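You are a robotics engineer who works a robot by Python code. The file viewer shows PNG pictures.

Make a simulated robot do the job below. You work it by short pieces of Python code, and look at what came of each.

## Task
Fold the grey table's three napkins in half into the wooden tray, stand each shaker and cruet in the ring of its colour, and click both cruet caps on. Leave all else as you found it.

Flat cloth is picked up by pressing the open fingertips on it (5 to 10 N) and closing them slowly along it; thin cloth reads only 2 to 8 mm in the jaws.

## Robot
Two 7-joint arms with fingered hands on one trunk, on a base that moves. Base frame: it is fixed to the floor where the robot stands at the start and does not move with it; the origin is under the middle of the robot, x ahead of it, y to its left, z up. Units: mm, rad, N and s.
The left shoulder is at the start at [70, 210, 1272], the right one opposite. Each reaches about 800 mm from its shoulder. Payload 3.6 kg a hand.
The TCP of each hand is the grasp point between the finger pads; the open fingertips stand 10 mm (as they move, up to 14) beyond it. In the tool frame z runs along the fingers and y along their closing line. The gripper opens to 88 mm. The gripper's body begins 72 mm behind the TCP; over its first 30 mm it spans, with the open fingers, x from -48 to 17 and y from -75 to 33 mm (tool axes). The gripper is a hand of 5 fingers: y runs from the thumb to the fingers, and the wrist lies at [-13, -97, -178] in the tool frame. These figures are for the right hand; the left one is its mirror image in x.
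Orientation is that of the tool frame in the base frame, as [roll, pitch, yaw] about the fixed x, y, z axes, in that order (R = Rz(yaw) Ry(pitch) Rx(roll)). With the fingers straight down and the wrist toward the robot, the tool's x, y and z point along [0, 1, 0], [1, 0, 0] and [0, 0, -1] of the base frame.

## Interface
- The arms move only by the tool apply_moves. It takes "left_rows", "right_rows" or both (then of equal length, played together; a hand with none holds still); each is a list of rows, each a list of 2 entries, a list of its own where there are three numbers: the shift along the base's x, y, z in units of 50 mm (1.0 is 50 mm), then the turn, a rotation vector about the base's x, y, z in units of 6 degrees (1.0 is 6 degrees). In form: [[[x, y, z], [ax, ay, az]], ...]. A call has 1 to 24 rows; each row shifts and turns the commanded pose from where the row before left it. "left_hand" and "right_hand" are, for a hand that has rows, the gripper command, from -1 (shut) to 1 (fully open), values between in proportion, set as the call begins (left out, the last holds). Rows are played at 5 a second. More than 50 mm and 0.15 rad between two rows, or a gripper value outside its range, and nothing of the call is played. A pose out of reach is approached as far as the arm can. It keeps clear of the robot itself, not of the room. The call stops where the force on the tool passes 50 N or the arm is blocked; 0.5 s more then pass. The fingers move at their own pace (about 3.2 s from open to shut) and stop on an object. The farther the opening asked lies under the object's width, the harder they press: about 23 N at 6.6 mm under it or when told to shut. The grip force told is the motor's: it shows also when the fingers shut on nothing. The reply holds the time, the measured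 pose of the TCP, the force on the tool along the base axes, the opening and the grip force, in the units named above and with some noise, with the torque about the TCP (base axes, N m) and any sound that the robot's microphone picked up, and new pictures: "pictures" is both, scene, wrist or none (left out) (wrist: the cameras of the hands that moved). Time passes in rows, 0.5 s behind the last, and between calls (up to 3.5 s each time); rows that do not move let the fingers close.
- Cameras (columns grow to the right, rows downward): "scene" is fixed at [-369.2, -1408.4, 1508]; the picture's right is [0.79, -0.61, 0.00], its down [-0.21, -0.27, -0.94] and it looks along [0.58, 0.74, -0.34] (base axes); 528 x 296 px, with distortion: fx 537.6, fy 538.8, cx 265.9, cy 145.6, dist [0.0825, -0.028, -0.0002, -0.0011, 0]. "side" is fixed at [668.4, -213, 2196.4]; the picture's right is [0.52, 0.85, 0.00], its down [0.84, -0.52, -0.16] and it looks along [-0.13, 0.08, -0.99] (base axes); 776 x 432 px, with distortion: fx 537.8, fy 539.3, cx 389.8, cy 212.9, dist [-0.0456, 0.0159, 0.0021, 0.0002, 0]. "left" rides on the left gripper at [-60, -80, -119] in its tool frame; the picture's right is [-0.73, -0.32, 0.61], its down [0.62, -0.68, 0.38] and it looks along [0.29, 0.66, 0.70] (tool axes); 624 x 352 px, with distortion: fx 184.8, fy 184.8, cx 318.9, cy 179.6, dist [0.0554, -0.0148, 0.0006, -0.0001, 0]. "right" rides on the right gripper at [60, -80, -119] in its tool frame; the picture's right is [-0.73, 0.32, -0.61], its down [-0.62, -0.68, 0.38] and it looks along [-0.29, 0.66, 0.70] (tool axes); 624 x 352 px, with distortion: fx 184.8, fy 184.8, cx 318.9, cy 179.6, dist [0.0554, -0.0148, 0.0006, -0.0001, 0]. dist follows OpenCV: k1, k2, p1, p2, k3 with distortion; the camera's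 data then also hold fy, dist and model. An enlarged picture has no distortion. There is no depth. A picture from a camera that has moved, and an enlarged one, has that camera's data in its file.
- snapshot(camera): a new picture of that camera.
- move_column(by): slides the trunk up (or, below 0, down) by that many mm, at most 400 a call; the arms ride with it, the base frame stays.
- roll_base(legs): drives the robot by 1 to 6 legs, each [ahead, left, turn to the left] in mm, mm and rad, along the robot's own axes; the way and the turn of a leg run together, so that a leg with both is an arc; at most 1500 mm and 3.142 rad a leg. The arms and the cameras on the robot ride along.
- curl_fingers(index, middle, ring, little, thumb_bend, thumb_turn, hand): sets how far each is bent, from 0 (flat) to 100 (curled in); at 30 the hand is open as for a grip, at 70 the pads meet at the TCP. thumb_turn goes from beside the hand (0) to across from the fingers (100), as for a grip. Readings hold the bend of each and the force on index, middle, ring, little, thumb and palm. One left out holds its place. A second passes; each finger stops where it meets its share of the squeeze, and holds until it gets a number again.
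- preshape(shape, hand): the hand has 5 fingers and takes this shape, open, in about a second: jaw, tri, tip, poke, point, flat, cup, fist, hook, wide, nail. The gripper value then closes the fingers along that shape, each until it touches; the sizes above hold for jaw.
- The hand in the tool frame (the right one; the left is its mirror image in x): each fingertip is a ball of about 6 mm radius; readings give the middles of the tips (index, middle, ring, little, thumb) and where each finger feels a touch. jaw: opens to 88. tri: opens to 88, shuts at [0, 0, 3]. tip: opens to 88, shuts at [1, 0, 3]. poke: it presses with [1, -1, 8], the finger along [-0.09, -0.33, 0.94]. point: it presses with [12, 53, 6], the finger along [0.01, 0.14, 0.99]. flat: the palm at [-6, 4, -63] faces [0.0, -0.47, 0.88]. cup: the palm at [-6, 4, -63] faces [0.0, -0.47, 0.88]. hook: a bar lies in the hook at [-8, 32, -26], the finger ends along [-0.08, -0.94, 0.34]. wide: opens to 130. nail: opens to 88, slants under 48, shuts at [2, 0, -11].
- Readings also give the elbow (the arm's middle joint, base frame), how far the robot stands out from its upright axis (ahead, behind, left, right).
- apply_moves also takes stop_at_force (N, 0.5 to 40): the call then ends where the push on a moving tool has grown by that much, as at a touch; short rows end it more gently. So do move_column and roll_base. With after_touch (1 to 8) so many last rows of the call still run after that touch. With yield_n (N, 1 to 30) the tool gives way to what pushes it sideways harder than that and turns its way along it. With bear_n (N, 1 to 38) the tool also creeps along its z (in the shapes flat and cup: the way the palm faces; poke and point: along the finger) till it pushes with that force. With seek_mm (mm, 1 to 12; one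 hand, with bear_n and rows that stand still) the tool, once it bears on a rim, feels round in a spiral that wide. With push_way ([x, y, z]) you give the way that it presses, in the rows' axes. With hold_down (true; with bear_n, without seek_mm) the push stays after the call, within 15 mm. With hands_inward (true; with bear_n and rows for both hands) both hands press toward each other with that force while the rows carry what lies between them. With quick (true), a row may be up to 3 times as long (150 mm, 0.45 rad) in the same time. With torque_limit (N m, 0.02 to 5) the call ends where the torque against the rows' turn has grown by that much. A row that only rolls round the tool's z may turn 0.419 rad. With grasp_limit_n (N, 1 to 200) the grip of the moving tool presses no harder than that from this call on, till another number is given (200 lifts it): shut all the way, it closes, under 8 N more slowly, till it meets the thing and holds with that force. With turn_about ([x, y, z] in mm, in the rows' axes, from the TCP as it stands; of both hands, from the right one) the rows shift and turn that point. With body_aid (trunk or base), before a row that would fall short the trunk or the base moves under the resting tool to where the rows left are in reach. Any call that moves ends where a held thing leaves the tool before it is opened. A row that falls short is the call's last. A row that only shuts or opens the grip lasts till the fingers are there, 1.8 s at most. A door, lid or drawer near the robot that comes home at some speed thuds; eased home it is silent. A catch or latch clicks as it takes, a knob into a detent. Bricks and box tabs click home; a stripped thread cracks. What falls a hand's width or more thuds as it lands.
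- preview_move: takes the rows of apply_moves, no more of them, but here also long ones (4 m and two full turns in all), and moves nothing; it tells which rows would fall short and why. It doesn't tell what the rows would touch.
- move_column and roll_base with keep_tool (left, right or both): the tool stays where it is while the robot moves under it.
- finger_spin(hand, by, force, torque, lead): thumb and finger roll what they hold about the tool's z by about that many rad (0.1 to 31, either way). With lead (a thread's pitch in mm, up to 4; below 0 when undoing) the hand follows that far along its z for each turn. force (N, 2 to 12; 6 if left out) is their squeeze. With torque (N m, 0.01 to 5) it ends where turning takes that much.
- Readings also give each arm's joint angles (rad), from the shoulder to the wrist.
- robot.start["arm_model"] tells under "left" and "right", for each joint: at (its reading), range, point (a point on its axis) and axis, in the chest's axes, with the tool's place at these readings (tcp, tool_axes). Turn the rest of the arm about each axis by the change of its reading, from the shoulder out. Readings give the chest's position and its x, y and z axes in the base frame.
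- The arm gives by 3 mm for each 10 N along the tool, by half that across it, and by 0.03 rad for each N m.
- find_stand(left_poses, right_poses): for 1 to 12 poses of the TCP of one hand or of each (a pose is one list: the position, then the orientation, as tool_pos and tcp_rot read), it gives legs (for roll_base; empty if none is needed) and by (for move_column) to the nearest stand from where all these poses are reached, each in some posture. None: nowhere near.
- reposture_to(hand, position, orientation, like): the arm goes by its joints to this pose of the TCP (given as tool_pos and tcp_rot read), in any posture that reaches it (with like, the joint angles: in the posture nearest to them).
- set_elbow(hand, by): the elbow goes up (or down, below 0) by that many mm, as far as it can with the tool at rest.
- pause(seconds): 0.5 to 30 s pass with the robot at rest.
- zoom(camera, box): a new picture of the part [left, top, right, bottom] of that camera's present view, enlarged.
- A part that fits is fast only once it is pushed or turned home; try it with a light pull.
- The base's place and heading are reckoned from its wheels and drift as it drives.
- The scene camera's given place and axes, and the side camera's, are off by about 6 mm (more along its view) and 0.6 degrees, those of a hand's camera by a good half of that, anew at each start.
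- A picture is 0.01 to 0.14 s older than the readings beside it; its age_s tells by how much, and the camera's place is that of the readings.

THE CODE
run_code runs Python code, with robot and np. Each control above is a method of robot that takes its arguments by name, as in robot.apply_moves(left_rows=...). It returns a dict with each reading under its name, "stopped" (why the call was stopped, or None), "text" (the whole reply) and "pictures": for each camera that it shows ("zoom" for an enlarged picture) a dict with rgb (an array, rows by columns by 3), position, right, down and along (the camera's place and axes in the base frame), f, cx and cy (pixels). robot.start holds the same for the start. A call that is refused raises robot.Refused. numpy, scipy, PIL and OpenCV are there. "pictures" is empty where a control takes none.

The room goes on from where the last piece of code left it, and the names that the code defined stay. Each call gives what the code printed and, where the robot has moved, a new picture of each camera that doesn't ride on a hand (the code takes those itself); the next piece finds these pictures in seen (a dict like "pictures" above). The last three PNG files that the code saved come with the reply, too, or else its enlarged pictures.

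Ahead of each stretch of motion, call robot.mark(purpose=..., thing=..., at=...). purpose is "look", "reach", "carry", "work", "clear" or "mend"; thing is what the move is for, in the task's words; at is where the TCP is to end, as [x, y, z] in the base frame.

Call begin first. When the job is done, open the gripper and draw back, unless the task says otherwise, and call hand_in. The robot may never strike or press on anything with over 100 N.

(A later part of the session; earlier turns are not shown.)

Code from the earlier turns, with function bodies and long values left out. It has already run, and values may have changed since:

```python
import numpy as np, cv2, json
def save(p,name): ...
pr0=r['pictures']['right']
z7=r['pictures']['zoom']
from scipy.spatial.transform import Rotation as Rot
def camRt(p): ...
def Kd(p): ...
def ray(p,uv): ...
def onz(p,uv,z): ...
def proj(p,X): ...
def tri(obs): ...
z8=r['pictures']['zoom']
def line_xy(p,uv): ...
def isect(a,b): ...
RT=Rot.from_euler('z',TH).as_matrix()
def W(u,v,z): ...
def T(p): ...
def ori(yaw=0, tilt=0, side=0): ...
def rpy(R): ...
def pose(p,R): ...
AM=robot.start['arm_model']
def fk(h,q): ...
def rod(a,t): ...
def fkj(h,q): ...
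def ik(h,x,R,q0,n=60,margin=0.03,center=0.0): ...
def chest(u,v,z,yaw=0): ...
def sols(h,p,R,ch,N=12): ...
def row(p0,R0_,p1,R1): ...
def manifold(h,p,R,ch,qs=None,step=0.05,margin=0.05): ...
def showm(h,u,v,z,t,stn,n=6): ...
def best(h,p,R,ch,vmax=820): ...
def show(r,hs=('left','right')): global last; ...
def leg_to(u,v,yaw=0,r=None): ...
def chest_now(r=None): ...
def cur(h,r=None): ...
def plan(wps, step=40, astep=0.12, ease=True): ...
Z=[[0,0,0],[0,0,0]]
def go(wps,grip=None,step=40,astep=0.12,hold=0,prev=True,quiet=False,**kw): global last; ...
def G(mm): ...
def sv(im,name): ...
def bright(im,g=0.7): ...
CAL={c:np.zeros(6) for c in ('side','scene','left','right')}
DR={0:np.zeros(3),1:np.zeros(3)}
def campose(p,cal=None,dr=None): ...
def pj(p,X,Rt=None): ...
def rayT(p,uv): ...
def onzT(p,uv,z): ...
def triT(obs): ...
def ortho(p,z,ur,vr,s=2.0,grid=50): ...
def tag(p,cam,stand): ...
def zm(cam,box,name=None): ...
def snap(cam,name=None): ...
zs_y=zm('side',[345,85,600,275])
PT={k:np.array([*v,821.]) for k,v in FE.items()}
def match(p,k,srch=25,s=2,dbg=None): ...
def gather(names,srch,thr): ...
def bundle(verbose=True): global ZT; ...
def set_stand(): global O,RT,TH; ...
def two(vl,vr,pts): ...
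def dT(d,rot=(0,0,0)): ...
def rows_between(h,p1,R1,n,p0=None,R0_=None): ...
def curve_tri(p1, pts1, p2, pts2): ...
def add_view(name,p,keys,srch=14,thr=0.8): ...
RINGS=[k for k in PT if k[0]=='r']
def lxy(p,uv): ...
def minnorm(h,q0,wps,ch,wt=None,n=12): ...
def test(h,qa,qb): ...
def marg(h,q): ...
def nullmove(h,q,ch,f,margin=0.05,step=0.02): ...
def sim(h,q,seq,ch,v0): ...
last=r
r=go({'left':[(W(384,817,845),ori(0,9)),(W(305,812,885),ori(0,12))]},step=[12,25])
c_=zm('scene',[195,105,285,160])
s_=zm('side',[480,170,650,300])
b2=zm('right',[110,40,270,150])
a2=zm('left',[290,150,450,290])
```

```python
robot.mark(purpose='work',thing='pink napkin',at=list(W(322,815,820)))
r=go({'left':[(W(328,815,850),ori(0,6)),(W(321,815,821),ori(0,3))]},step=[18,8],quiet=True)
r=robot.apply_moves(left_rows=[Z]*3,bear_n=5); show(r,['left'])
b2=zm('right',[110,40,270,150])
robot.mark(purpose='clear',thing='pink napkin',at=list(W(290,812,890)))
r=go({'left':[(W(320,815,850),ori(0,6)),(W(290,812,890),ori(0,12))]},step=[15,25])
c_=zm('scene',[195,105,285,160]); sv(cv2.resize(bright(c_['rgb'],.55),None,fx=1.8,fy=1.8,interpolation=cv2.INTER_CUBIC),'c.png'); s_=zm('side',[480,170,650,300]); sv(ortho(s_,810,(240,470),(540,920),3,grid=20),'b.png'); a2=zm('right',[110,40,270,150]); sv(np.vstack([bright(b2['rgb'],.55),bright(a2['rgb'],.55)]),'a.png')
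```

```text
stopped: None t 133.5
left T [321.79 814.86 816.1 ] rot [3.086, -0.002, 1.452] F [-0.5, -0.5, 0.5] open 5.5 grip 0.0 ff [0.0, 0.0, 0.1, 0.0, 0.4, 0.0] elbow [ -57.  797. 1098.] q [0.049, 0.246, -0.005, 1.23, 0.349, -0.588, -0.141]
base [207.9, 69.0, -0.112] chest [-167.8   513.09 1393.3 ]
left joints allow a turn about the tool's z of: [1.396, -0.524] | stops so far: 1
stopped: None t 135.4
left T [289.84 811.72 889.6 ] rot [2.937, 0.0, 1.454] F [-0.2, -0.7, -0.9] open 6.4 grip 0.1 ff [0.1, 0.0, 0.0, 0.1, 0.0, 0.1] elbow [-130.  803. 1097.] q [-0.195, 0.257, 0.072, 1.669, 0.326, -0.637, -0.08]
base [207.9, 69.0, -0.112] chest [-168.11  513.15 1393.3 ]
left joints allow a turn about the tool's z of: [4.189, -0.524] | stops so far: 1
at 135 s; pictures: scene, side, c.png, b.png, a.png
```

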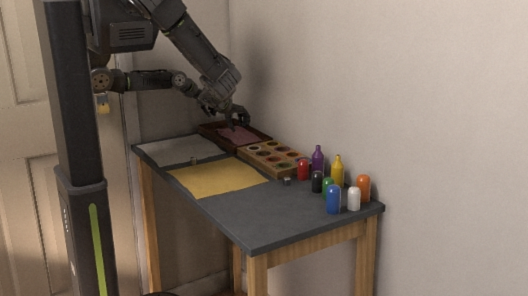

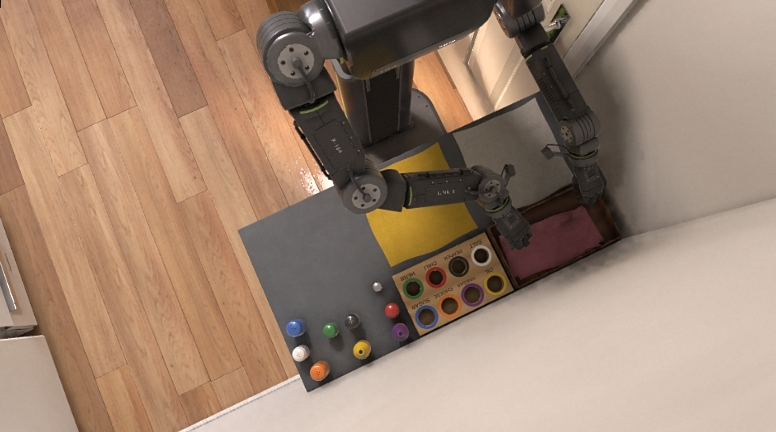

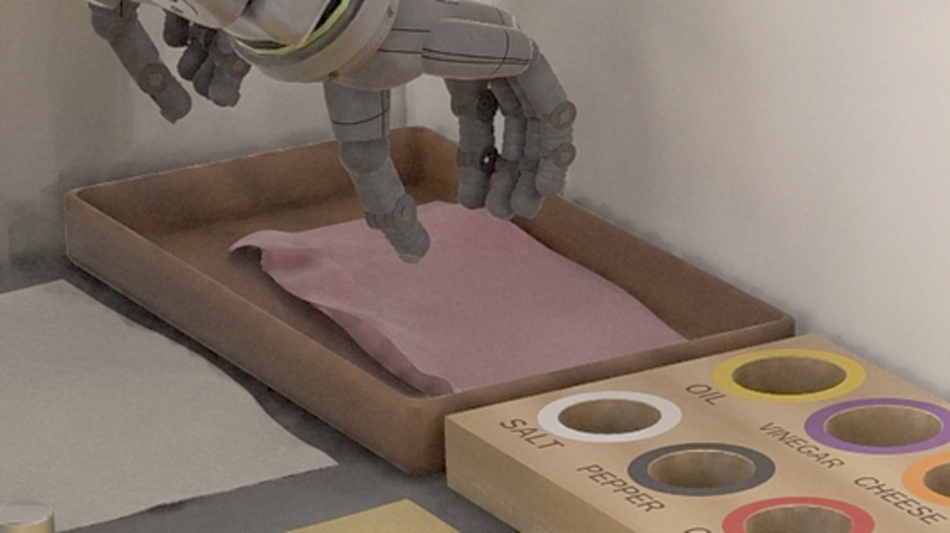

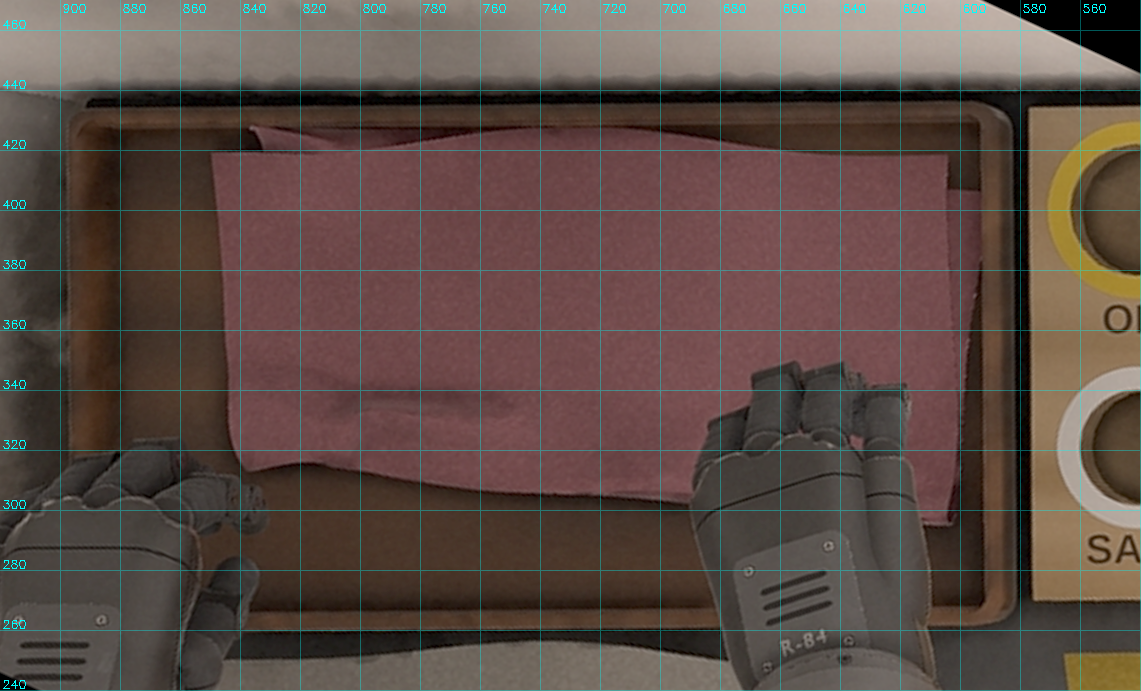

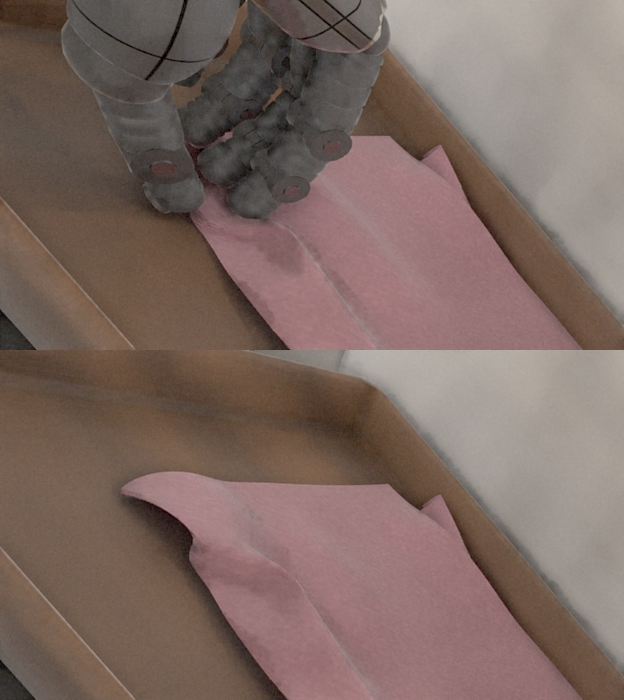

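```python
LEV=np.linspace([-88,858,1022],[-225,858,1022],30); LEV=np.vstack([LEV,np.linspace([-88,858,1022],[-92,936,1022],15)])
def lever_gap(q,ch):
    pts=fkj('left',q)[2]; P=np.array([T(ch[1]@p+ch[0]) for p in pts])
    S=np.vstack([np.linspace(P[3],P[4],8),np.linspace(P[4],P[5],15)])
    return np.linalg.norm(S[:,None]-LEV[None],axis=2).min()
ch=chest_now()
print('at contact',lever_gap([-0.133,0.162,-0.794,2.042,-0.763,-1.105,0.902],chest(-199,554,1359,0)),'now',lever_gap(last['left_joint angles'],ch))
for vL in (826,812):
    o=minnorm('left',last['left_joint angles'],[(W(200,vL,890),ori(0,5)),(W(122,vL,860),ori()),(W(122,vL,811),ori()),(W(150,vL,960),ori(0,20))],ch)
    print(vL,[(e.round(),round(lever_gap(q,ch))) for q,e,_ in o])
rows=plan({'left':[(W(122,820,870),ori()),(W(122,820,810),ori())],'right':[(W(122,652,870),ori()),(W(122,652,810),ori())]})
print(robot.preview_move(left_rows=rows['left'],right_rows=rows['right'])['text'][:400])
sv(ortho(zs_y,802,(-30,290),(300,900),2,grid=20),'b.png')
```

```text
at contact 70.63294799062656 now 70.55872556179375
826 [(array([-198.,  819., 1116.]), 60), (array([-249.,  816., 1139.]), 51), (array([-231.,  813., 1128.]), 30), (array([-285.,  818., 1165.]), 87)]
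812 [(array([-199.,  807., 1113.]), 65), (array([-250.,  805., 1136.]), 57), (array([-233.,  802., 1126.]), 41), (array([-286.,  807., 1161.]), 90)]
right hand would fall short: row 7, 8 (row 7: the arm would meet the robot's body; short by 6.0 mm and 0.0 rad; the last pose is in reach with the trunk moved by -50.0 mm; with body_aid the robot looks for a place from which the rows are in reach)
left fingertips at the last pose, as now bent (base frame): [[543.0, 337.0, 806.0], [545.0, 351.0, 807.0], [546.0, 365.0, 810.0], [550.0, 377.0, 820.0],
at 135 s; pictures: scene, side, b.png
```

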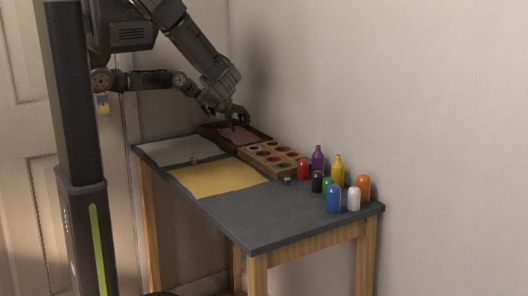

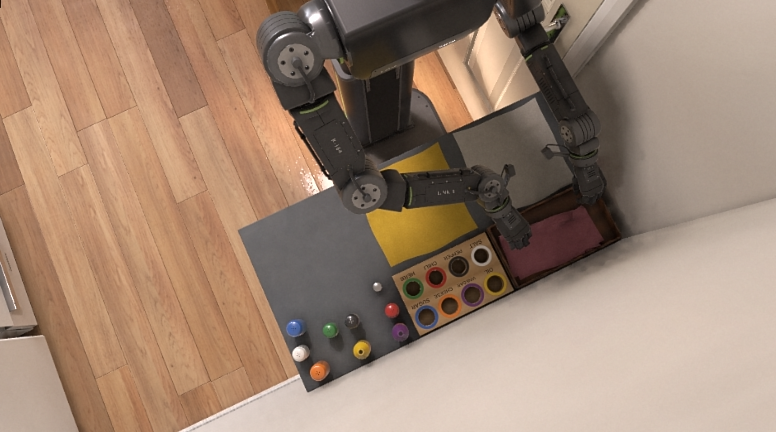

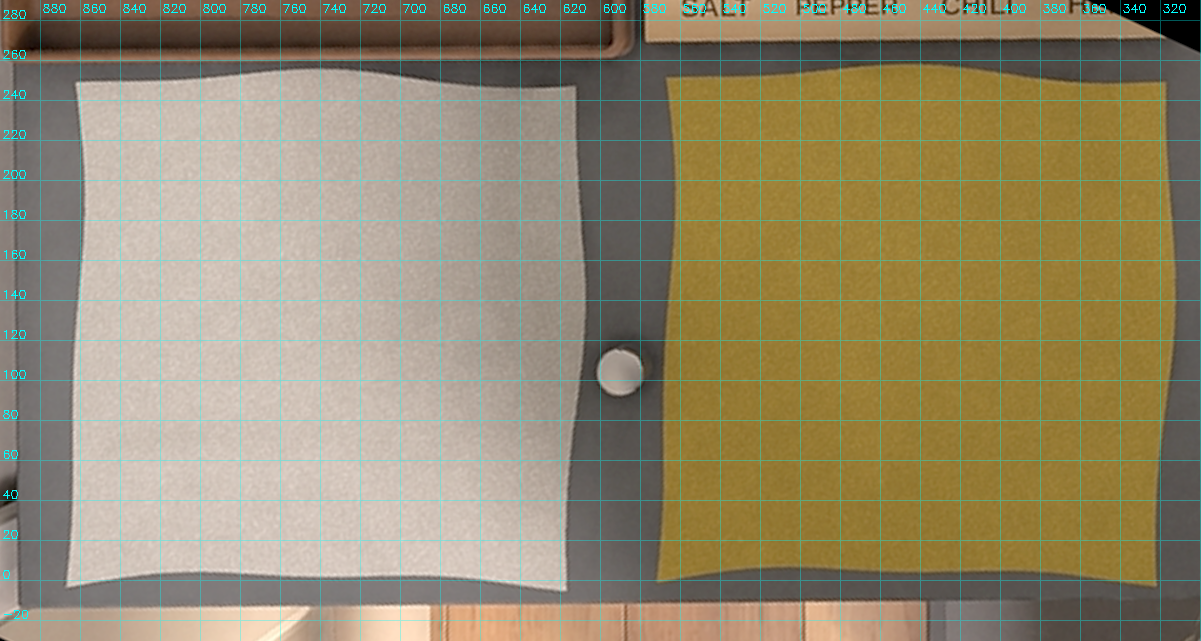

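```python
def ori2(yaw=0,tilt=0,lean=0):
    # lean>0: the wrist goes to the right (about the closing line)
    return ori(yaw,tilt)@Rot.from_euler('y',lean,degrees=True).as_matrix()
print(RT.T@ori2(0,0,15)@np.array([0,0,-178.]))
def left_at(p,R,ch,j2=0.26):
    c,Rc=ch; x=Rc.T@(p-c); Rr=Rc.T@R; m=AM['left']
    q=np.array([-0.3,j2,0.1,1.7,0.3,-0.8,-0.1])
    for k in range(60):
        xx,RR,pts,J=fkj('left',q); e=np.r_[(x-xx)/200,Rot.from_matrix(Rr@RR.T).as_rotvec()]
        if np.linalg.norm(e)<1e-3: return q,T(Rc@pts[3]+c)
        J[:,1]=0; dq=J.T@np.linalg.solve(J@J.T+1e-3*np.eye(6),e); q=np.clip(q+dq*min(1,0.4/np.abs(dq).max()),m['lo'],m['hi'])
    return None,None
def emul(h,wps,ch):
    c0,Rc0=chest_now(); c,Rc=ch; p,R=cur(h); rows=[]
    for p1,R1 in wps:
        p2=c0+Rc0@Rc.T@(p1-c); R2=Rc0@Rc.T@R1; rows.append(row(p,R,p2,R2)); p,R=p2,R2
    t=robot.preview_move(**{h+'_rows':rows})['text'].split('\n')[0]
    return 'ok' if t.startswith('every') else t[t.find('(row'):][:75]
for stn in [(-168,513,1393,0),(-168,513,1360,0),(-168,480,1360,0),(-200,480,1360,12),(-230,480,1340,12),(-200,450,1360,20)]:
    ch=chest(*stn); s=''
    for ll in (0,-15):
        q,e=left_at(W(122,822,811),ori2(0,0,ll),ch)
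        s+=' | L%d '%ll+('none' if q is None else '%s gap %d m%.2f'%(e.round(),lever_gap(q,ch),marg('left',q)))
    for lr in (0,-10):
        s+=' | R%d '%lr+emul('right',[(W(122,650,880),ori2(0,0,lr)),(W(122,650,809),ori2(0,0,lr)),(W(160,650,960),ori2(10,20,lr))],ch)
    print(stn,s)
```

```text
[  0.   -46.07 171.93]
(-168, 513, 1393, 0)  | L0 [-232.  807. 1127.] gap 34 m0.59 | L-15 [-221.  810. 1122.] gap 10 m0.64 | R0 (row 2: the arm would meet the robot's body; short by 21.0 mm and 0.0 rad;  | R-10 (row 1: the arm would meet the robot's body; short by 52.0 mm and 0.122 rad
(-168, 513, 1360, 0)  | L0 [-244.  808. 1100.] gap 31 m0.55 | L-15 [-234.  811. 1096.] gap 5 m0.58 | R0 (row 1: the arm would meet the robot's body; short by 5.0 mm and 0.0 rad; a | R-10 (row 1: the arm would meet the robot's body; short by 57.0 mm and 0.122 rad
(-168, 480, 1360, 0)  | L0 [-240.  777. 1099.] gap 42 m0.56 | L-15 [-226.  780. 1093.] gap 18 m0.62 | R0 (row 1: the arm would meet the robot's body; short by 47.0 mm and 0.087 rad | R-10 (row 1: the arm would meet the robot's body; short by 58.0 mm and 0.122 rad
(-200, 480, 1360, 12)  | L0 [-249.  767. 1068.] gap 49 m0.65 | L-15 [-234.  774. 1066.] gap 27 m0.53 | R0 (row 3: the arm would meet the robot's body; short by 72.0 mm and 0.192 rad | R-10 (row 1: the arm would meet the robot's body; short by 3.0 mm and 0.017 rad;
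(-230, 480, 1340, 12)  | L0 [-255.  772. 1044.] gap 50 m0.57 | L-15 [-242.  778. 1044.] gap 32 m0.48 | R0 (row 3: joint 2, 6 at its end (1 is at the shoulder); short by 9.0 mm and 0 | R-10 (row 3: the arm would meet the robot's body; short by 92.0 mm and 0.227 rad
(-200, 450, 1360, 20)  | L0 [-243.  742. 1062.] gap 59 m0.60 | L-15 [-225.  752. 1063.] gap 35 m0.48 | R0 (row 3: joint 2, 3, 6 at its end (1 is at the shoulder); short by 49.0 mm a | R-10 (row 2: the arm would meet the robot's body; short by 9.0 mm and 0.0 rad; t
at 135 s; pictures: scene, side
```

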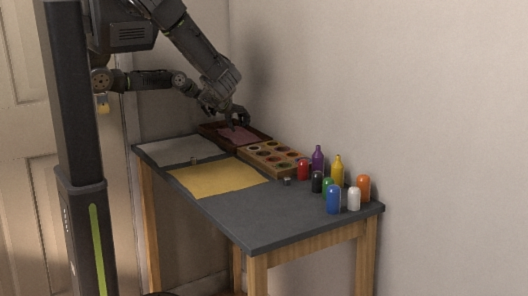

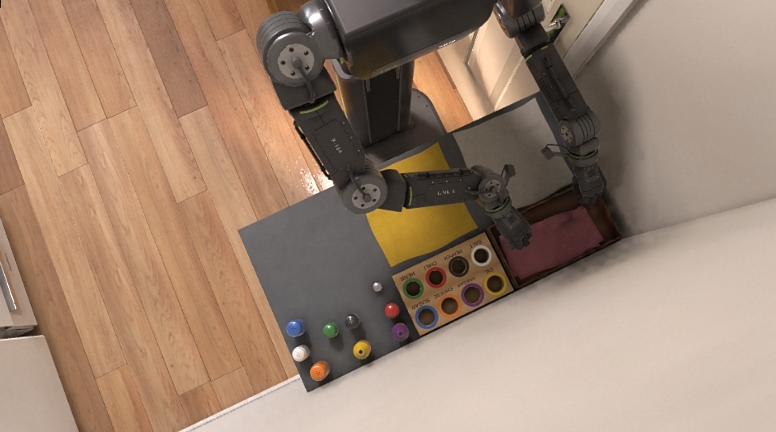

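```python
def emul2(wps,ch):
    c0,Rc0=chest_now(); c,Rc=ch; A={}
    for h in wps:
        p,R=cur(h); rows=[]
        for p1,R1 in wps[h]:
            p2=c0+Rc0@Rc.T@(p1-c); R2=Rc0@Rc.T@R1; rows.append(row(p,R,p2,R2)); p,R=p2,R2
        A[h+'_rows']=rows
    t=robot.preview_move(**A)['text'].split('\nleft fingertips')[0].split('\nright fingertips')[0]
    return 'ok' if t.startswith('every') else ' '.join(l[:5]+l[l.find('(row'):][:70] for l in t.split('\n'))
for stn in [(-168,513,1393,0),(-168,513,1360,0),(-200,513,1360,0),(-168,490,1360,0),(-200,490,1360,10),(-200,490,1390,10),(-230,490,1340,10),(-200,470,1370,15)]:
    ch=chest(*stn); s=''
    for ll,lr in ((10,5),(18,10)):
        q,e=left_at(W(122,822,811),ori2(0,0,ll),ch)
        s+='\n     L%d R%d '%(ll,lr)+('none' if q is None else '%s gap %d m%.2f '%(e.round(),lever_gap(q,ch),marg('left',q)))
        s+=emul2({'left':[(W(122,822,860),ori2(0,0,ll)),(W(122,822,809),ori2(0,0,ll)),(W(200,822,950),ori2(5,25,ll))],'right':[(W(122,648,860),ori2(0,0,lr)),(W(122,648,809),ori2(0,0,lr)),(W(200,648,950),ori2(15,25,lr))]},ch)
    print(stn,s)
```

```text
(-168, 513, 1393, 0) 
     L10 R5 [-233.  804. 1126.] gap 53 m0.59 ok
     L18 R10 [-231.  802. 1125.] gap 66 m0.60 ok
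(-168, 513, 1360, 0) 
     L10 R5 [-245.  805. 1100.] gap 50 m0.54 ok
     L18 R10 [-243.  803. 1099.] gap 62 m0.55 ok
(-200, 513, 1360, 0) 
     L10 R5 [-251.  805. 1087.] gap 50 m0.64 ok
     L18 R10 [-249.  802. 1085.] gap 59 m0.65 ok
(-168, 490, 1360, 0) 
     L10 R5 [-245.  784. 1100.] gap 59 m0.54 right(row 2: the arm would meet the robot's body; short by 7.0 mm and 0.0 r
     L18 R10 [-244.  782. 1099.] gap 74 m0.55 ok
(-200, 490, 1360, 10) 
     L10 R5 [-254.  774. 1071.] gap 64 m0.66 ok
     L18 R10 [-255.  772. 1070.] gap 79 m0.66 ok
(-200, 490, 1390, 10) 
     L10 R5 [-245.  775. 1098.] gap 63 m0.66 ok
     L18 R10 [-245.  773. 1098.] gap 79 m0.66 ok
(-230, 490, 1340, 10) 
     L10 R5 [-261.  778. 1046.] gap 65 m0.60 ok
     L18 R10 [-261.  775. 1045.] gap 78 m0.59 ok
(-200, 470, 1370, 15) 
     L10 R5 [-250.  754. 1075.] gap 72 m0.66 ok
     L18 R10 [-252.  752. 1074.] gap 88 m0.66 ok
at 135 s; pictures: scene, side
```

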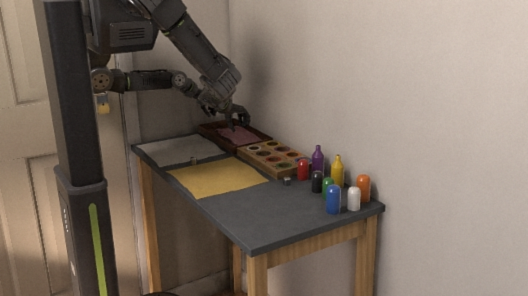

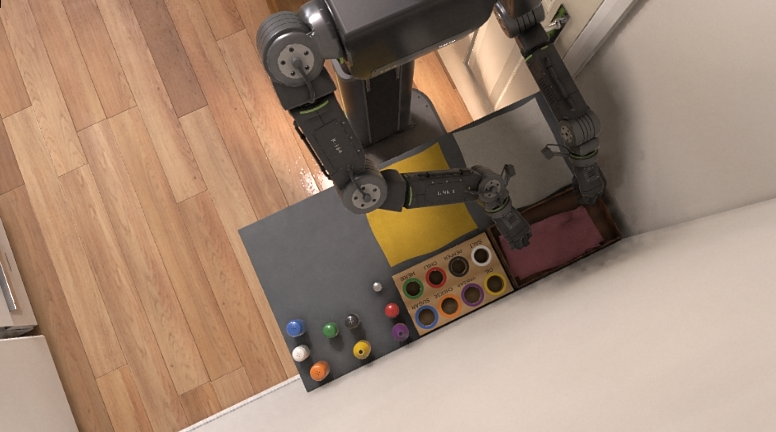

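```python
def path(ll,lr):
    L=[(W(122,822,860),ori2(0,0,ll)),(W(122,822,809),ori2(0,0,ll)),(W(170,822,950),ori2(8,22,ll)),(W(410,818,948),ori2(8,33,ll)),(W(360,818,890),ori2(8,25,ll)),(W(315,818,835),ori2(8,15,ll))]
    Rr=[(W(122,648,860),ori2(0,0,lr)),(W(122,648,809),ori2(0,0,lr)),(W(170,648,950),ori2(12,22,lr)),(W(410,644,948),ori2(12,33,lr)),(W(360,644,890),ori2(12,25,lr)),(W(315,644,835),ori2(12,15,lr))]
    return {'left':L,'right':Rr}
for stn in [(-180,470,1380,15),(-180,450,1380,20),(-160,450,1380,20),(-160,430,1380,25),(-140,430,1380,25),(-130,420,1360,30)]:
    ch=chest(*stn); s=''
    for ll,lr in ((4,2),(8,4)):
        P=path(ll,lr); q,e=left_at(*P['left'][0],ch)
        o=minnorm('left',q,P['left'][1:],ch)
        s+='\n     L%d R%d '%(ll,lr)+' '.join('%s g%d%s'%(e.round().astype(int),lever_gap(q,ch),'!' if er>2 else '') for q,e,er in o)+' '+emul2(P,ch)
    print(stn,s)
```

```text
(-180, 470, 1380, 15) 
     L4 R2 [-241  750 1086] g62 [-263  709 1087] g99 [ -45  721 1100] g162 [ -73  720 1089] g145 [ -86  720 1085] g136 ok
     L8 R4 [-243  747 1086] g71 [-263  703 1087] g108 [ -42  706 1100] g175 [ -71  707 1088] g158 [ -85  709 1084] g147 ok
(-180, 450, 1380, 20) 
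     L4 R2 [-237  732 1082] g69 [-258  694 1081] g102 [ -41  717 1114] g171 [ -68  714 1100] g153 [ -80  713 1095] g145 ok
     L8 R4 [-240  729 1082] g77 [-258  688 1080] g111 [ -38  701 1113] g185 [ -66  701 1099] g166 [ -78  701 1094] g156 ok
(-160, 450, 1380, 20) 
     L4 R2 [-234  727 1084] g70 [-256  689 1085] g104 [ -42  711 1102] g171 [ -69  708 1091] g155 [ -81  706 1087] g148 right(row 3: the arm would meet the robot's body; short by 100.0 mm and 0.2
     L8 R4 [-237  724 1084] g79 [-256  683 1085] g113 [ -39  696 1102] g184 [ -67  695 1090] g168 [ -79  695 1086] g159 ok
(-160, 430, 1380, 25) 
     L4 R2 [-229  711 1081] g77 [-250  675 1079] g107 [ -37  709 1118] g179 [ -64  704 1103] g162 [ -74  701 1098] g155 right(row 3: joint 2, 3, 6 at its end (1 is at the shoulder); short by 85.0
     L8 R4 [-233  708 1081] g85 [-251  669 1079] g116 [ -35  694 1116] g192 [ -62  691 1102] g174 [ -73  690 1097] g166 ok
(-140, 430, 1380, 25) 
     L4 R2 [-226  705 1082] g79 [-246  668 1083] g109 [ -38  700 1105] g181 [ -64  696 1094] g166 [ -74  693 1090] g159 right(row 3: the arm would meet the robot's body; short by 121.0 mm and 0.3
     L8 R4 [-230  702 1083] g87 [-248  663 1083] g118 [ -35  687 1104] g193 [ -63  684 1092] g177 [ -73  682 1089] g170 right(row 3: the arm would meet the robot's body; short by 115.0 mm and 0.3
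(-130, 420, 1360, 30) 
     L4 R2 [-226  691 1061] g84 [-240  657 1059] g109 [ -37  690 1091] g185 [ -64  685 1077] g171 [ -76  682 1072] g165 right(row 3: the arm would meet the robot's body; short by 124.0 mm and 0.3
     L8 R4 [-231  688 1061] g92 [-242  652 1059] g118 [ -35  678 1090] g196 [ -63  675 1076] g181 [ -76  673 1071] g175 right(row 3: the arm would meet the robot's body; short by 118.0 mm and 0.3
at 135 s; pictures: scene, side
```

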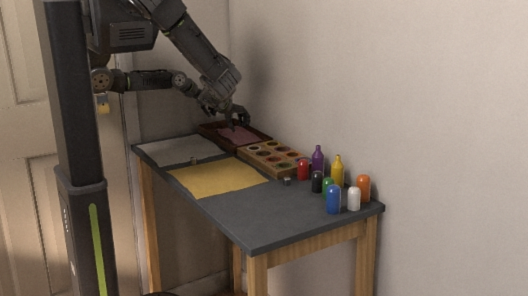

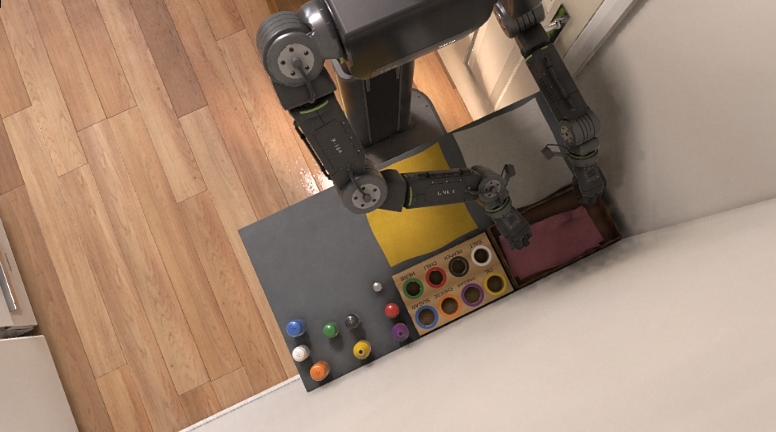

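```python
stY=(-255,200,1393,22); stC=(-185,440,1393,22)
P=path(8,4); ch=chest(*stC); q,e=left_at(*P['left'][0],ch); o=minnorm('left',q,P['left'][1:],ch)
print(' '.join('%s g%d%s'%(e.round().astype(int),lever_gap(q,ch),'!' if er>2 else '') for q,e,er in o),emul2(P,ch))
PY={'left':[(W(127,531,860),ori()),(W(127,531,809),ori()),(W(160,545,950),ori2(8,22,6))],'right':[(W(126,355,860),ori()),(W(126,355,809),ori()),(W(160,371,950),ori2(12,22,4))]}
print(emul2(PY,chest(*stY)), left_at(*PY['left'][0],chest(*stY)))
print('leg',[isect(lxy(z7,(x,275)),lxy(pr0,uv)) for x,uv in ((197,(232,265)),)], onzT(pr0,(200,272),0))
print('base',[onzT(z8,u,200).round() for u in [(57,205),(75,260),(130,345),(165,350),(215,105),(290,190),(230,320)]], T([0,0,0]))
```

```text
[-234  724 1093] g79 [-256  684 1091] g114 [ -31  705 1140] g195 [ -57  704 1124] g173 [ -66  704 1119] g163 ok
ok (array([ 0.06,  0.26, -0.31,  1.48,  0.36, -0.82, -0.15]), array([-253.98,  504.37, 1096.7 ]))
leg [array([19.59, 13.65])] [15.54 24.86  0.  ]
base [array([-527.,  200.,  200.]), array([-402.,  187.,  200.]), array([-190.,  218.,  200.]), array([-151.,  279.,  200.]), array([-590.,  589.,  200.]), array([-353.,  653.,  200.]), array([-153.,  425.,  200.])] [-369.2   418.09    0.  ]
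at 135 s; pictures: scene, side
```

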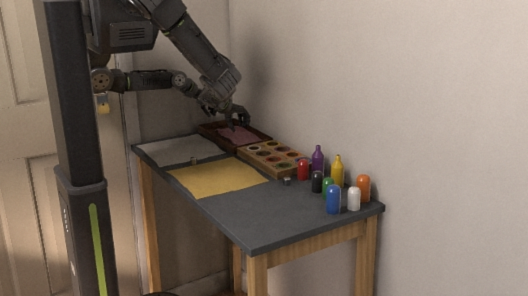

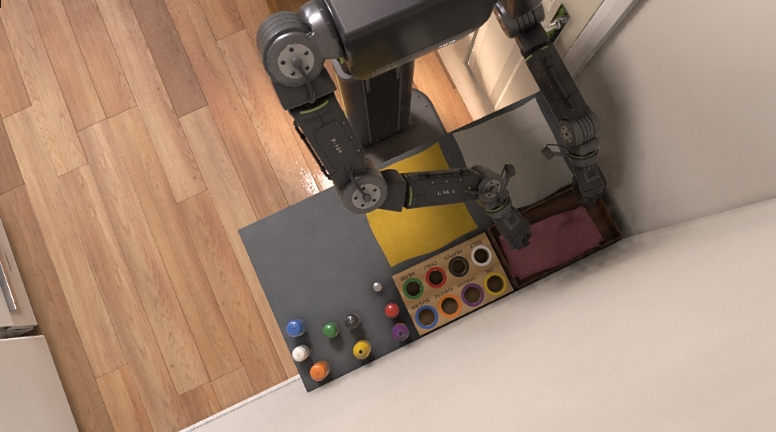

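```python
robot.mark(purpose='reach',thing='yellow napkin',at=list(W(127,531,860)))
lg=leg_to(-260,210,22); print(lg)
r=robot.roll_base(legs=[lg]); STAND=4; DR[4]=DR[3].copy(); show(r)
if not r['stopped']:
    r=go({'left':[(W(127,531,875),ori())],'right':[(W(126,355,875),ori())]},grip=G(56))
    a=snap('left','a.png'); b=snap('right','b.png')
```

```text
[-146.54247750637217, -279.6020230232472, 0.37924491031150187]
stopped: None t 138.0
left T [ 55.7  661.02 890.2 ] rot [2.936, 0.0, 1.84] F [0.3, -0.7, -0.4] open 6.4 grip 0.1 ff [0.0, 0.0, 0.0, 0.0, 0.1, 0.0] elbow [-330.  495. 1097.] q [-0.197, 0.258, 0.073, 1.669, 0.328, -0.635, -0.08]
right T [138.96 497.91 885.1 ] rot [2.915, -0.003, 2.155] F [-0.3, -0.8, -0.9] open 27.1 grip 0.2 ff [0.0, 0.1, 0.0, 0.0, 0.1, 0.0] elbow [  58.  133. 1154.] q [0.679, 0.033, -1.592, 1.183, -0.215, -0.92, 1.478]
base [87.6, -219.5, 0.278] chest [-255.65  211.3  1393.3 ]
stops so far: 1
stopped: None t 140.6
left T [127.43 531.8  874.1 ] rot [3.14, 0.005, 1.456] F [-0.3, 0.0, 0.2] open 55.2 grip 0.0 ff [0.0, 0.0, 0.0, 0.1, 0.0, 0.0] elbow [-259.  506. 1095.] q [0.042, 0.236, -0.293, 1.55, 0.326, -0.88, -0.14]
right T [126.4  355.18 875.1 ] rot [3.142, 0.004, 1.452] F [0.0, 0.3, 0.0] open 54.3 grip 0.2 ff [0.0, 0.1, 0.0, 0.0, 0.0, 0.1] elbow [ -39.   60. 1095.] q [0.195, 0.117, -0.995, 1.515, -0.414, -1.412, 1.429]
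base [87.6, -219.5, 0.278] chest [-255.33  212.05 1393.3 ]
left joints allow a turn about the tool's z of: [1.92, -0.698] | right joints allow a turn about the tool's z of: [0.175, -1.745] | stops so far: 1
at 141 s; pictures: scene, side, a.png, b.png
```

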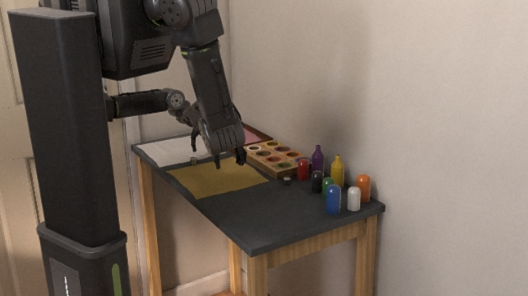

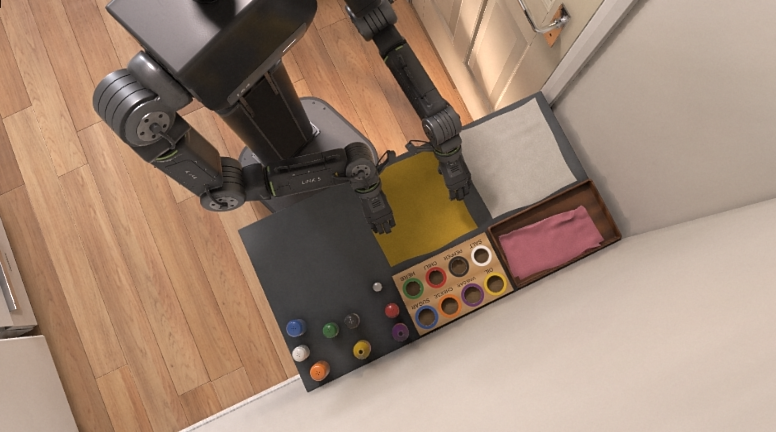

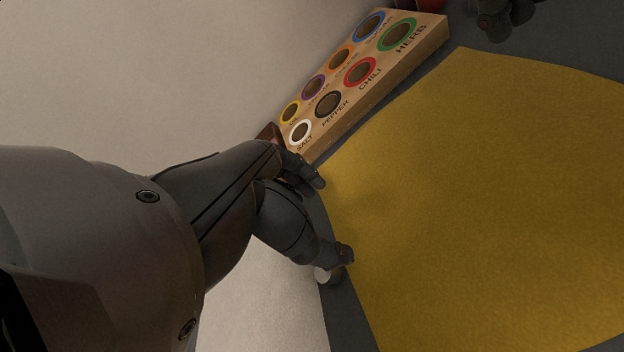

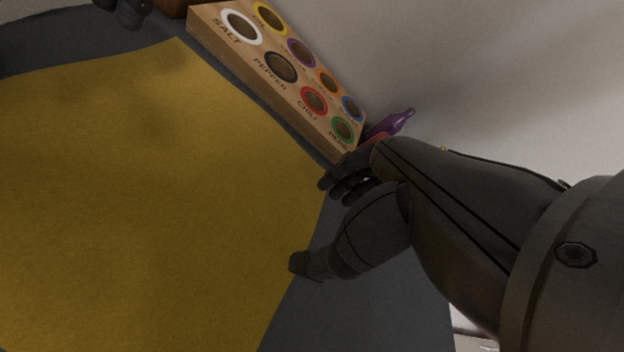

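```python
a1=zm('left',[270,0,480,160]); b1=zm('right',[160,0,380,165])
add_view('l6',a1,RINGS+['yFR']); add_view('r6',b1,RINGS+['yFL'])
bundle(False); set_stand(); print(DR, CAL, T(last['left_tool_pos']),T(last['right_tool_pos']))
for k in ('yNR','yNL','yFR','yFL','gNR','gNL','gFR','gFL'): print(k,PT[k])
sv(np.hstack([ortho(p,802.3,(-20,290),(300,620),1.8,grid=20) for p in (a,b)]),'a.png')
```

```text
l6  r_green:0.93(2.4,0.3) r_red:0.94(2.4,0.2) r_black:0.95(2.6,0.1) r_white:0.96(2.5,0.2) r_yellow:0.93(2.8,0.6) r_purple:0.91(2.8,0.3) r_orange:0.94(2.7,0.6) r_blue:0.93(2.5,0.6) yFR:0.94(2.2,0.4)
r6  r_green:0.93(2.5,0.2) r_red:0.94(2.1,0.2) r_black:0.95(2.0,0.2) r_white:0.98(1.7,0.2) r_yellow:0.90(1.7,-0.2) r_purple:0.91(2.0,0.1) r_orange:0.94(2.4,0.4) r_blue:0.93(2.7,0.2) yFL:0.91(2.5,-0.4)
{0: array([0., 0., 0.]), 1: array([-0.15,  0.18, -0.84]), 2: array([-1.44,  2.93,  4.7 ]), 3: array([-3.61,  1.41,  4.3 ]), 4: array([-6.25,  1.45,  2.99])} {'side': array([ 0.27, -0.74,  4.43, -1.63,  1.75,  3.53]), 'scene': array([ -1.86,   2.68,   5.82,  12.7 ,   1.75, -11.99]), 'left': array([-1.71, -0.72, -5.28, -3.31,  3.21,  5.24]), 'right': array([ 0.41,  0.26,  8.17,  4.67,  0.21, -2.74])} [125.13 531.71 874.1 ] [123.88 355.09 875.1 ]
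yNR [ -1.74 322.5  802.37]
yNL [  0.61 570.22 802.37]
yFR [249.87 319.1  802.37]
yFL [252.46 566.28 802.37]
gNR [ -4.22 617.1  802.37]
gNL [ -0.69 868.26 802.37]
gFR [248.19 611.66 802.37]
gFL [249.24 861.72 802.37]
at 141 s; pictures: a.png
```

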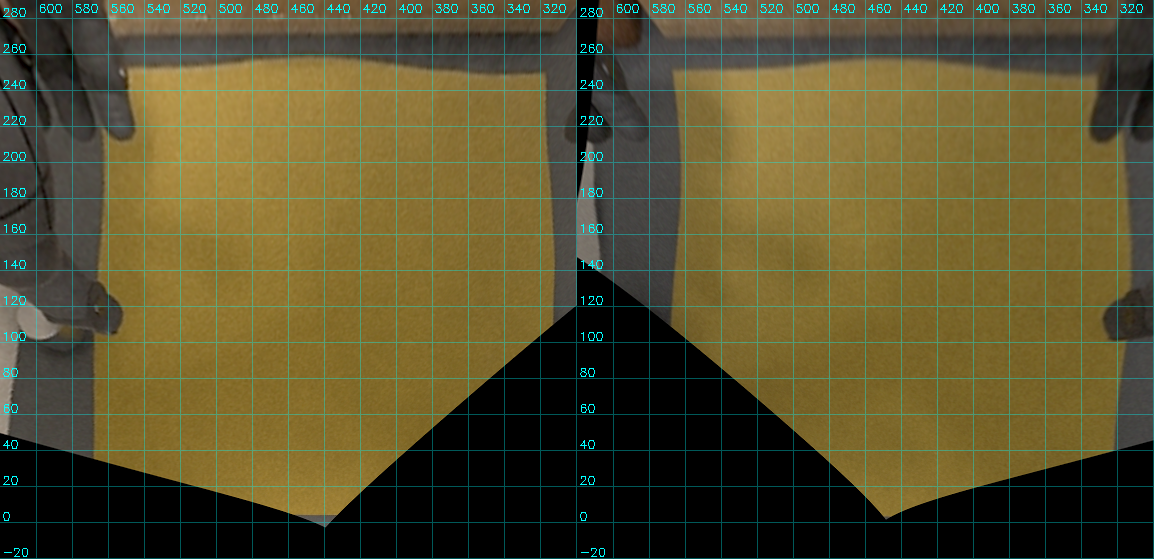

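```python
robot.mark(purpose='reach',thing='yellow napkin',at=list(W(127.5,531,810)))
r=go({'left':[(W(127.5,531,813),ori())],'right':[(W(125,355,813),ori(0,0.5))]},step=25,quiet=True)
r=robot.apply_moves(left_rows=[Z]*5,right_rows=[Z]*5,bear_n=7); show(r); print(r['left_fingertips'],r['right_fingertips'])
robot.mark(purpose='work',thing='yellow napkin',at=list(W(127.5,531,810)))
r=robot.apply_moves(left_rows=[Z]*6,right_rows=[Z]*6,bear_n=7,left_hand=G(26),right_hand=G(26),grasp_limit_n=12); show(r); print(r['left_fingertips'],r['right_fingertips'])
s_=zm('side',[345,130,490,275]); sv(ortho(s_,802.3,(-20,290),(290,620),2.5,grid=20),'b.png')
a=snap('left'); b=snap('right'); sv(np.vstack([bright(a['rgb']),bright(b['rgb'])]),'a.png'); c_=zm('scene',[160,145,280,205]); sv(cv2.resize(bright(c_['rgb']),None,fx=1.8,fy=1.8,interpolation=cv2.INTER_CUBIC),'c.png')
```

```text
stopped: None t 143.9
left T [127.27 531.46 810.2 ] rot [3.135, -0.007, 1.454] F [-1.6, 0.3, 6.7] open 55.2 grip 0.2 ff [0.2, 0.1, 0.1, 0.0, 0.0, 0.0] elbow [-240.  509. 1097.] q [0.113, 0.23, -0.386, 1.253, 0.354, -0.634, -0.15]
right T [124.86 354.5  810.5 ] rot [3.131, -0.003, 1.457] F [-0.3, -0.6, 8.3] open 57.9 grip 0.0 ff [0.0, 0.0, 0.1, 0.0, 0.0, 0.0] elbow [ -46.   79. 1095.] q [0.206, 0.058, -1.009, 1.222, -0.475, -1.196, 1.552]
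base [87.6, -219.5, 0.278] chest [-259.88  211.18 1393.1 ]
left joints allow a turn about the tool's z of: [1.396, -0.524] | right joints allow a turn about the tool's z of: [0.349, -1.571] | stops so far: 1
[[-5.3, 34.1, 2.6], [8.6, 33.3, 2.3], [22.9, 34.4, 0.1], [36.2, 35.7, -9.6], [0.2, -34.8, 2.6]] [[4.9, 34.5, 3.1], [-9.0, 33.5, 3.9], [-23.0, 34.2, 0.6], [-35.1, 34.1, -9.3], [0.4, -33.9, 2.9]]
stopped: stopped in row 6 (left hand): the held thing left the tool; the commanded pose is now the measured one t 146.2
left T [129.02 531.16 810.7 ] rot [3.133, -0.005, 1.454] F [-0.3, -0.8, 4.6] open 24.2 grip 0.0 ff [0.1, 0.0, 0.1, 0.0, 0.0, 0.0] elbow [-240.  509. 1097.] q [0.115, 0.229, -0.386, 1.255, 0.354, -0.635, -0.15]
right T [126.84 355.64 810.3 ] rot [3.124, -0.003, 1.459] F [1.7, -0.5, 3.6] open 19.4 grip 2.4 ff [0.1, 0.0, 0.1, 0.1, 0.0, 0.0] elbow [ -46.   79. 1095.] q [0.208, 0.056, -1.011, 1.218, -0.483, -1.192, 1.557]
base [87.5, -219.5, 0.278] chest [-258.95  211.79 1393.  ]
left joints allow a turn about the tool's z of: [1.396, -0.524] | right joints allow a turn about the tool's z of: [0.349, -1.571] | stops so far: 1 | stopped in row 6 (left hand): the held thing left the tool; the commanded pose is now the measured one
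[[-4.8, 20.9, 3.5], [9.0, 18.5, 4.2], [23.4, 19.3, 0.3], [36.3, 20.6, -10.1], [-0.2, -19.3, 3.5]] [[4.6, 8.5, 2.6], [-10.3, 19.1, 2.5], [-22.9, 8.8, -0.1], [-36.2, 10.7, -10.0], [-0.2, -15.4, 2.1]]
at 147 s; pictures: scene, side, b.png, a.png, c.png
```

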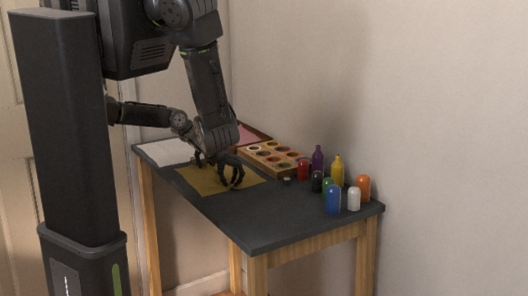

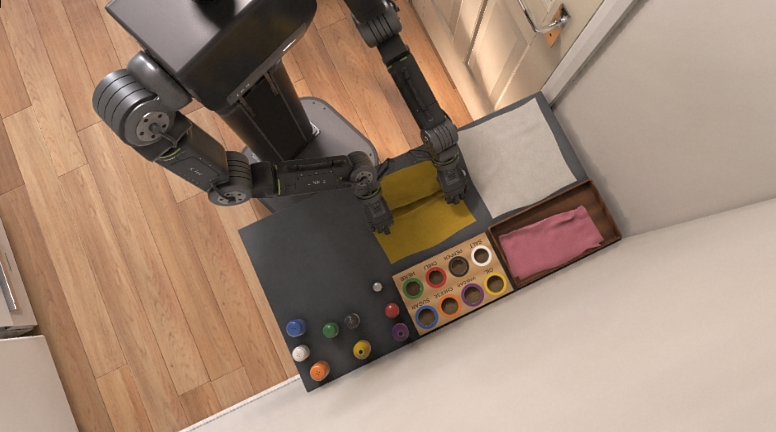

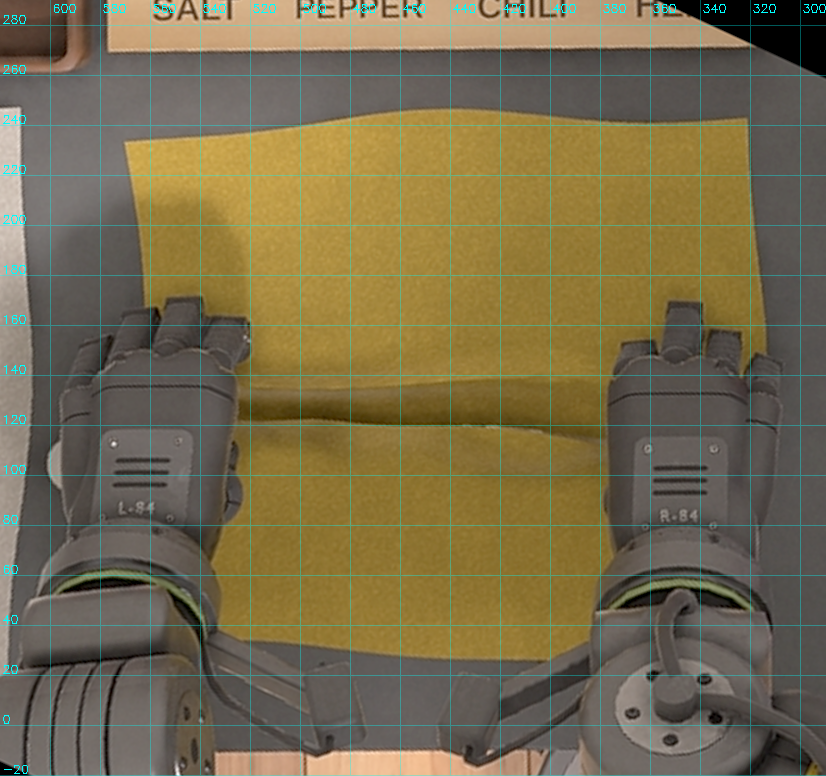

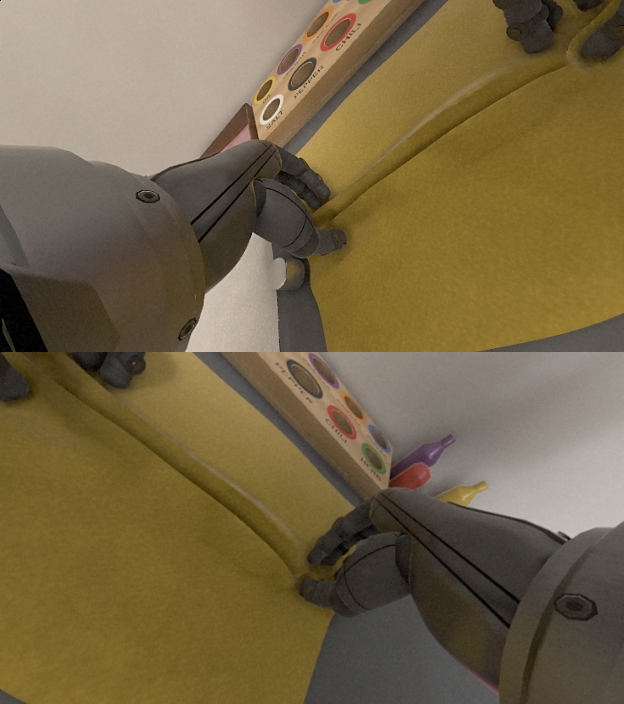

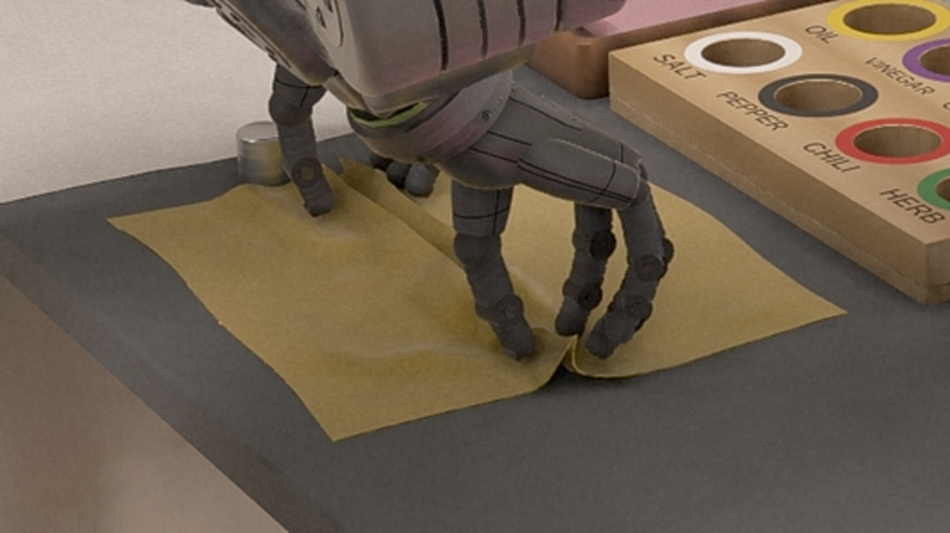

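```python
r=go({'left':[(W(128,531,814),ori(0,-4))],'right':[(W(129,355,814),ori(0,-4))]},grip=G(30),hold=1,quiet=True)
r=go({'left':[(W(128,531,811.3),ori(0,-4))],'right':[(W(129,355,811.5),ori(0,-4))]},hold=1)
print(r['left_fingertips'],r['right_fingertips'])
r=robot.apply_moves(left_rows=[dT([-12/4,0,0])]*4,right_rows=[dT([-18/4,0,0])]*4); show(r)
s_=zm('side',[345,130,490,275]); sv(ortho(s_,802.3,(-20,290),(290,620),2.5,grid=20),'b.png')
a=snap('left'); b=snap('right'); sv(np.vstack([bright(a['rgb']),bright(b['rgb'])]),'a.png'); c_=zm('scene',[160,145,280,205]); sv(cv2.resize(bright(c_['rgb']),None,fx=1.8,fy=1.8,interpolation=cv2.INTER_CUBIC),'c.png')
```

```text
stopped: None t 149.2
left T [128.12 531.06 811.8 ] rot [-3.072, 0.002, 1.454] F [-0.1, 0.6, 1.1] open 30.1 grip 0.1 ff [0.0, 0.0, 0.0, 0.1, 0.1, 0.1] elbow [-229.  511. 1099.] q [0.148, 0.22, -0.389, 1.246, 0.342, -0.738, -0.133]
right T [129.51 355.24 811.7 ] rot [-3.072, -0.004, 1.45] F [0.0, 1.3, 4.1] open 29.5 grip 0.0 ff [0.0, 0.1, 0.0, 0.0, 0.0, 0.1] elbow [ -40.   80. 1097.] q [0.222, 0.059, -0.967, 1.232, -0.374, -1.201, 1.477]
base [87.6, -219.5, 0.278] chest [-258.52  212.45 1393.1 ]
left joints allow a turn about the tool's z of: [1.222, -0.698] | right joints allow a turn about the tool's z of: [0.349, -1.396] | stops so far: 1
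[[-5.0, 20.9, 3.7], [8.8, 20.2, 3.4], [23.1, 22.0, 1.1], [35.9, 23.7, -10.5], [-0.4, -22.0, 3.3]] [[5.1, 19.8, 2.4], [-9.4, 20.3, 3.0], [-23.2, 20.4, -0.3], [-35.5, 22.5, -11.1], [0.8, -21.9, 1.5]]
stopped: None t 150.7
left T [116.82 530.45 812.1 ] rot [-3.07, -0.002, 1.456] F [1.5, -0.9, 3.1] open 29.5 grip 0.1 ff [0.2, 0.0, 0.0, 0.0, 0.1, 0.0] elbow [-241.  511. 1097.] q [0.11, 0.236, -0.384, 1.293, 0.333, -0.745, -0.122]
right T [112.28 354.45 811.2 ] rot [-3.072, -0.004, 1.448] F [2.0, -0.2, 2.3] open 28.6 grip 4.8 ff [0.0, 0.0, 0.0, 0.0, 0.0, 0.0] elbow [ -51.   76. 1094.] q [0.187, 0.056, -0.979, 1.264, -0.403, -1.225, 1.494]
base [87.6, -219.5, 0.278] chest [-257.83  211.72 1393.  ]
left joints allow a turn about the tool's z of: [1.396, -0.698] | right joints allow a turn about the tool's z of: [0.349, -1.396] | stops so far: 1
at 151 s; pictures: scene, side, b.png, a.png, c.png
```

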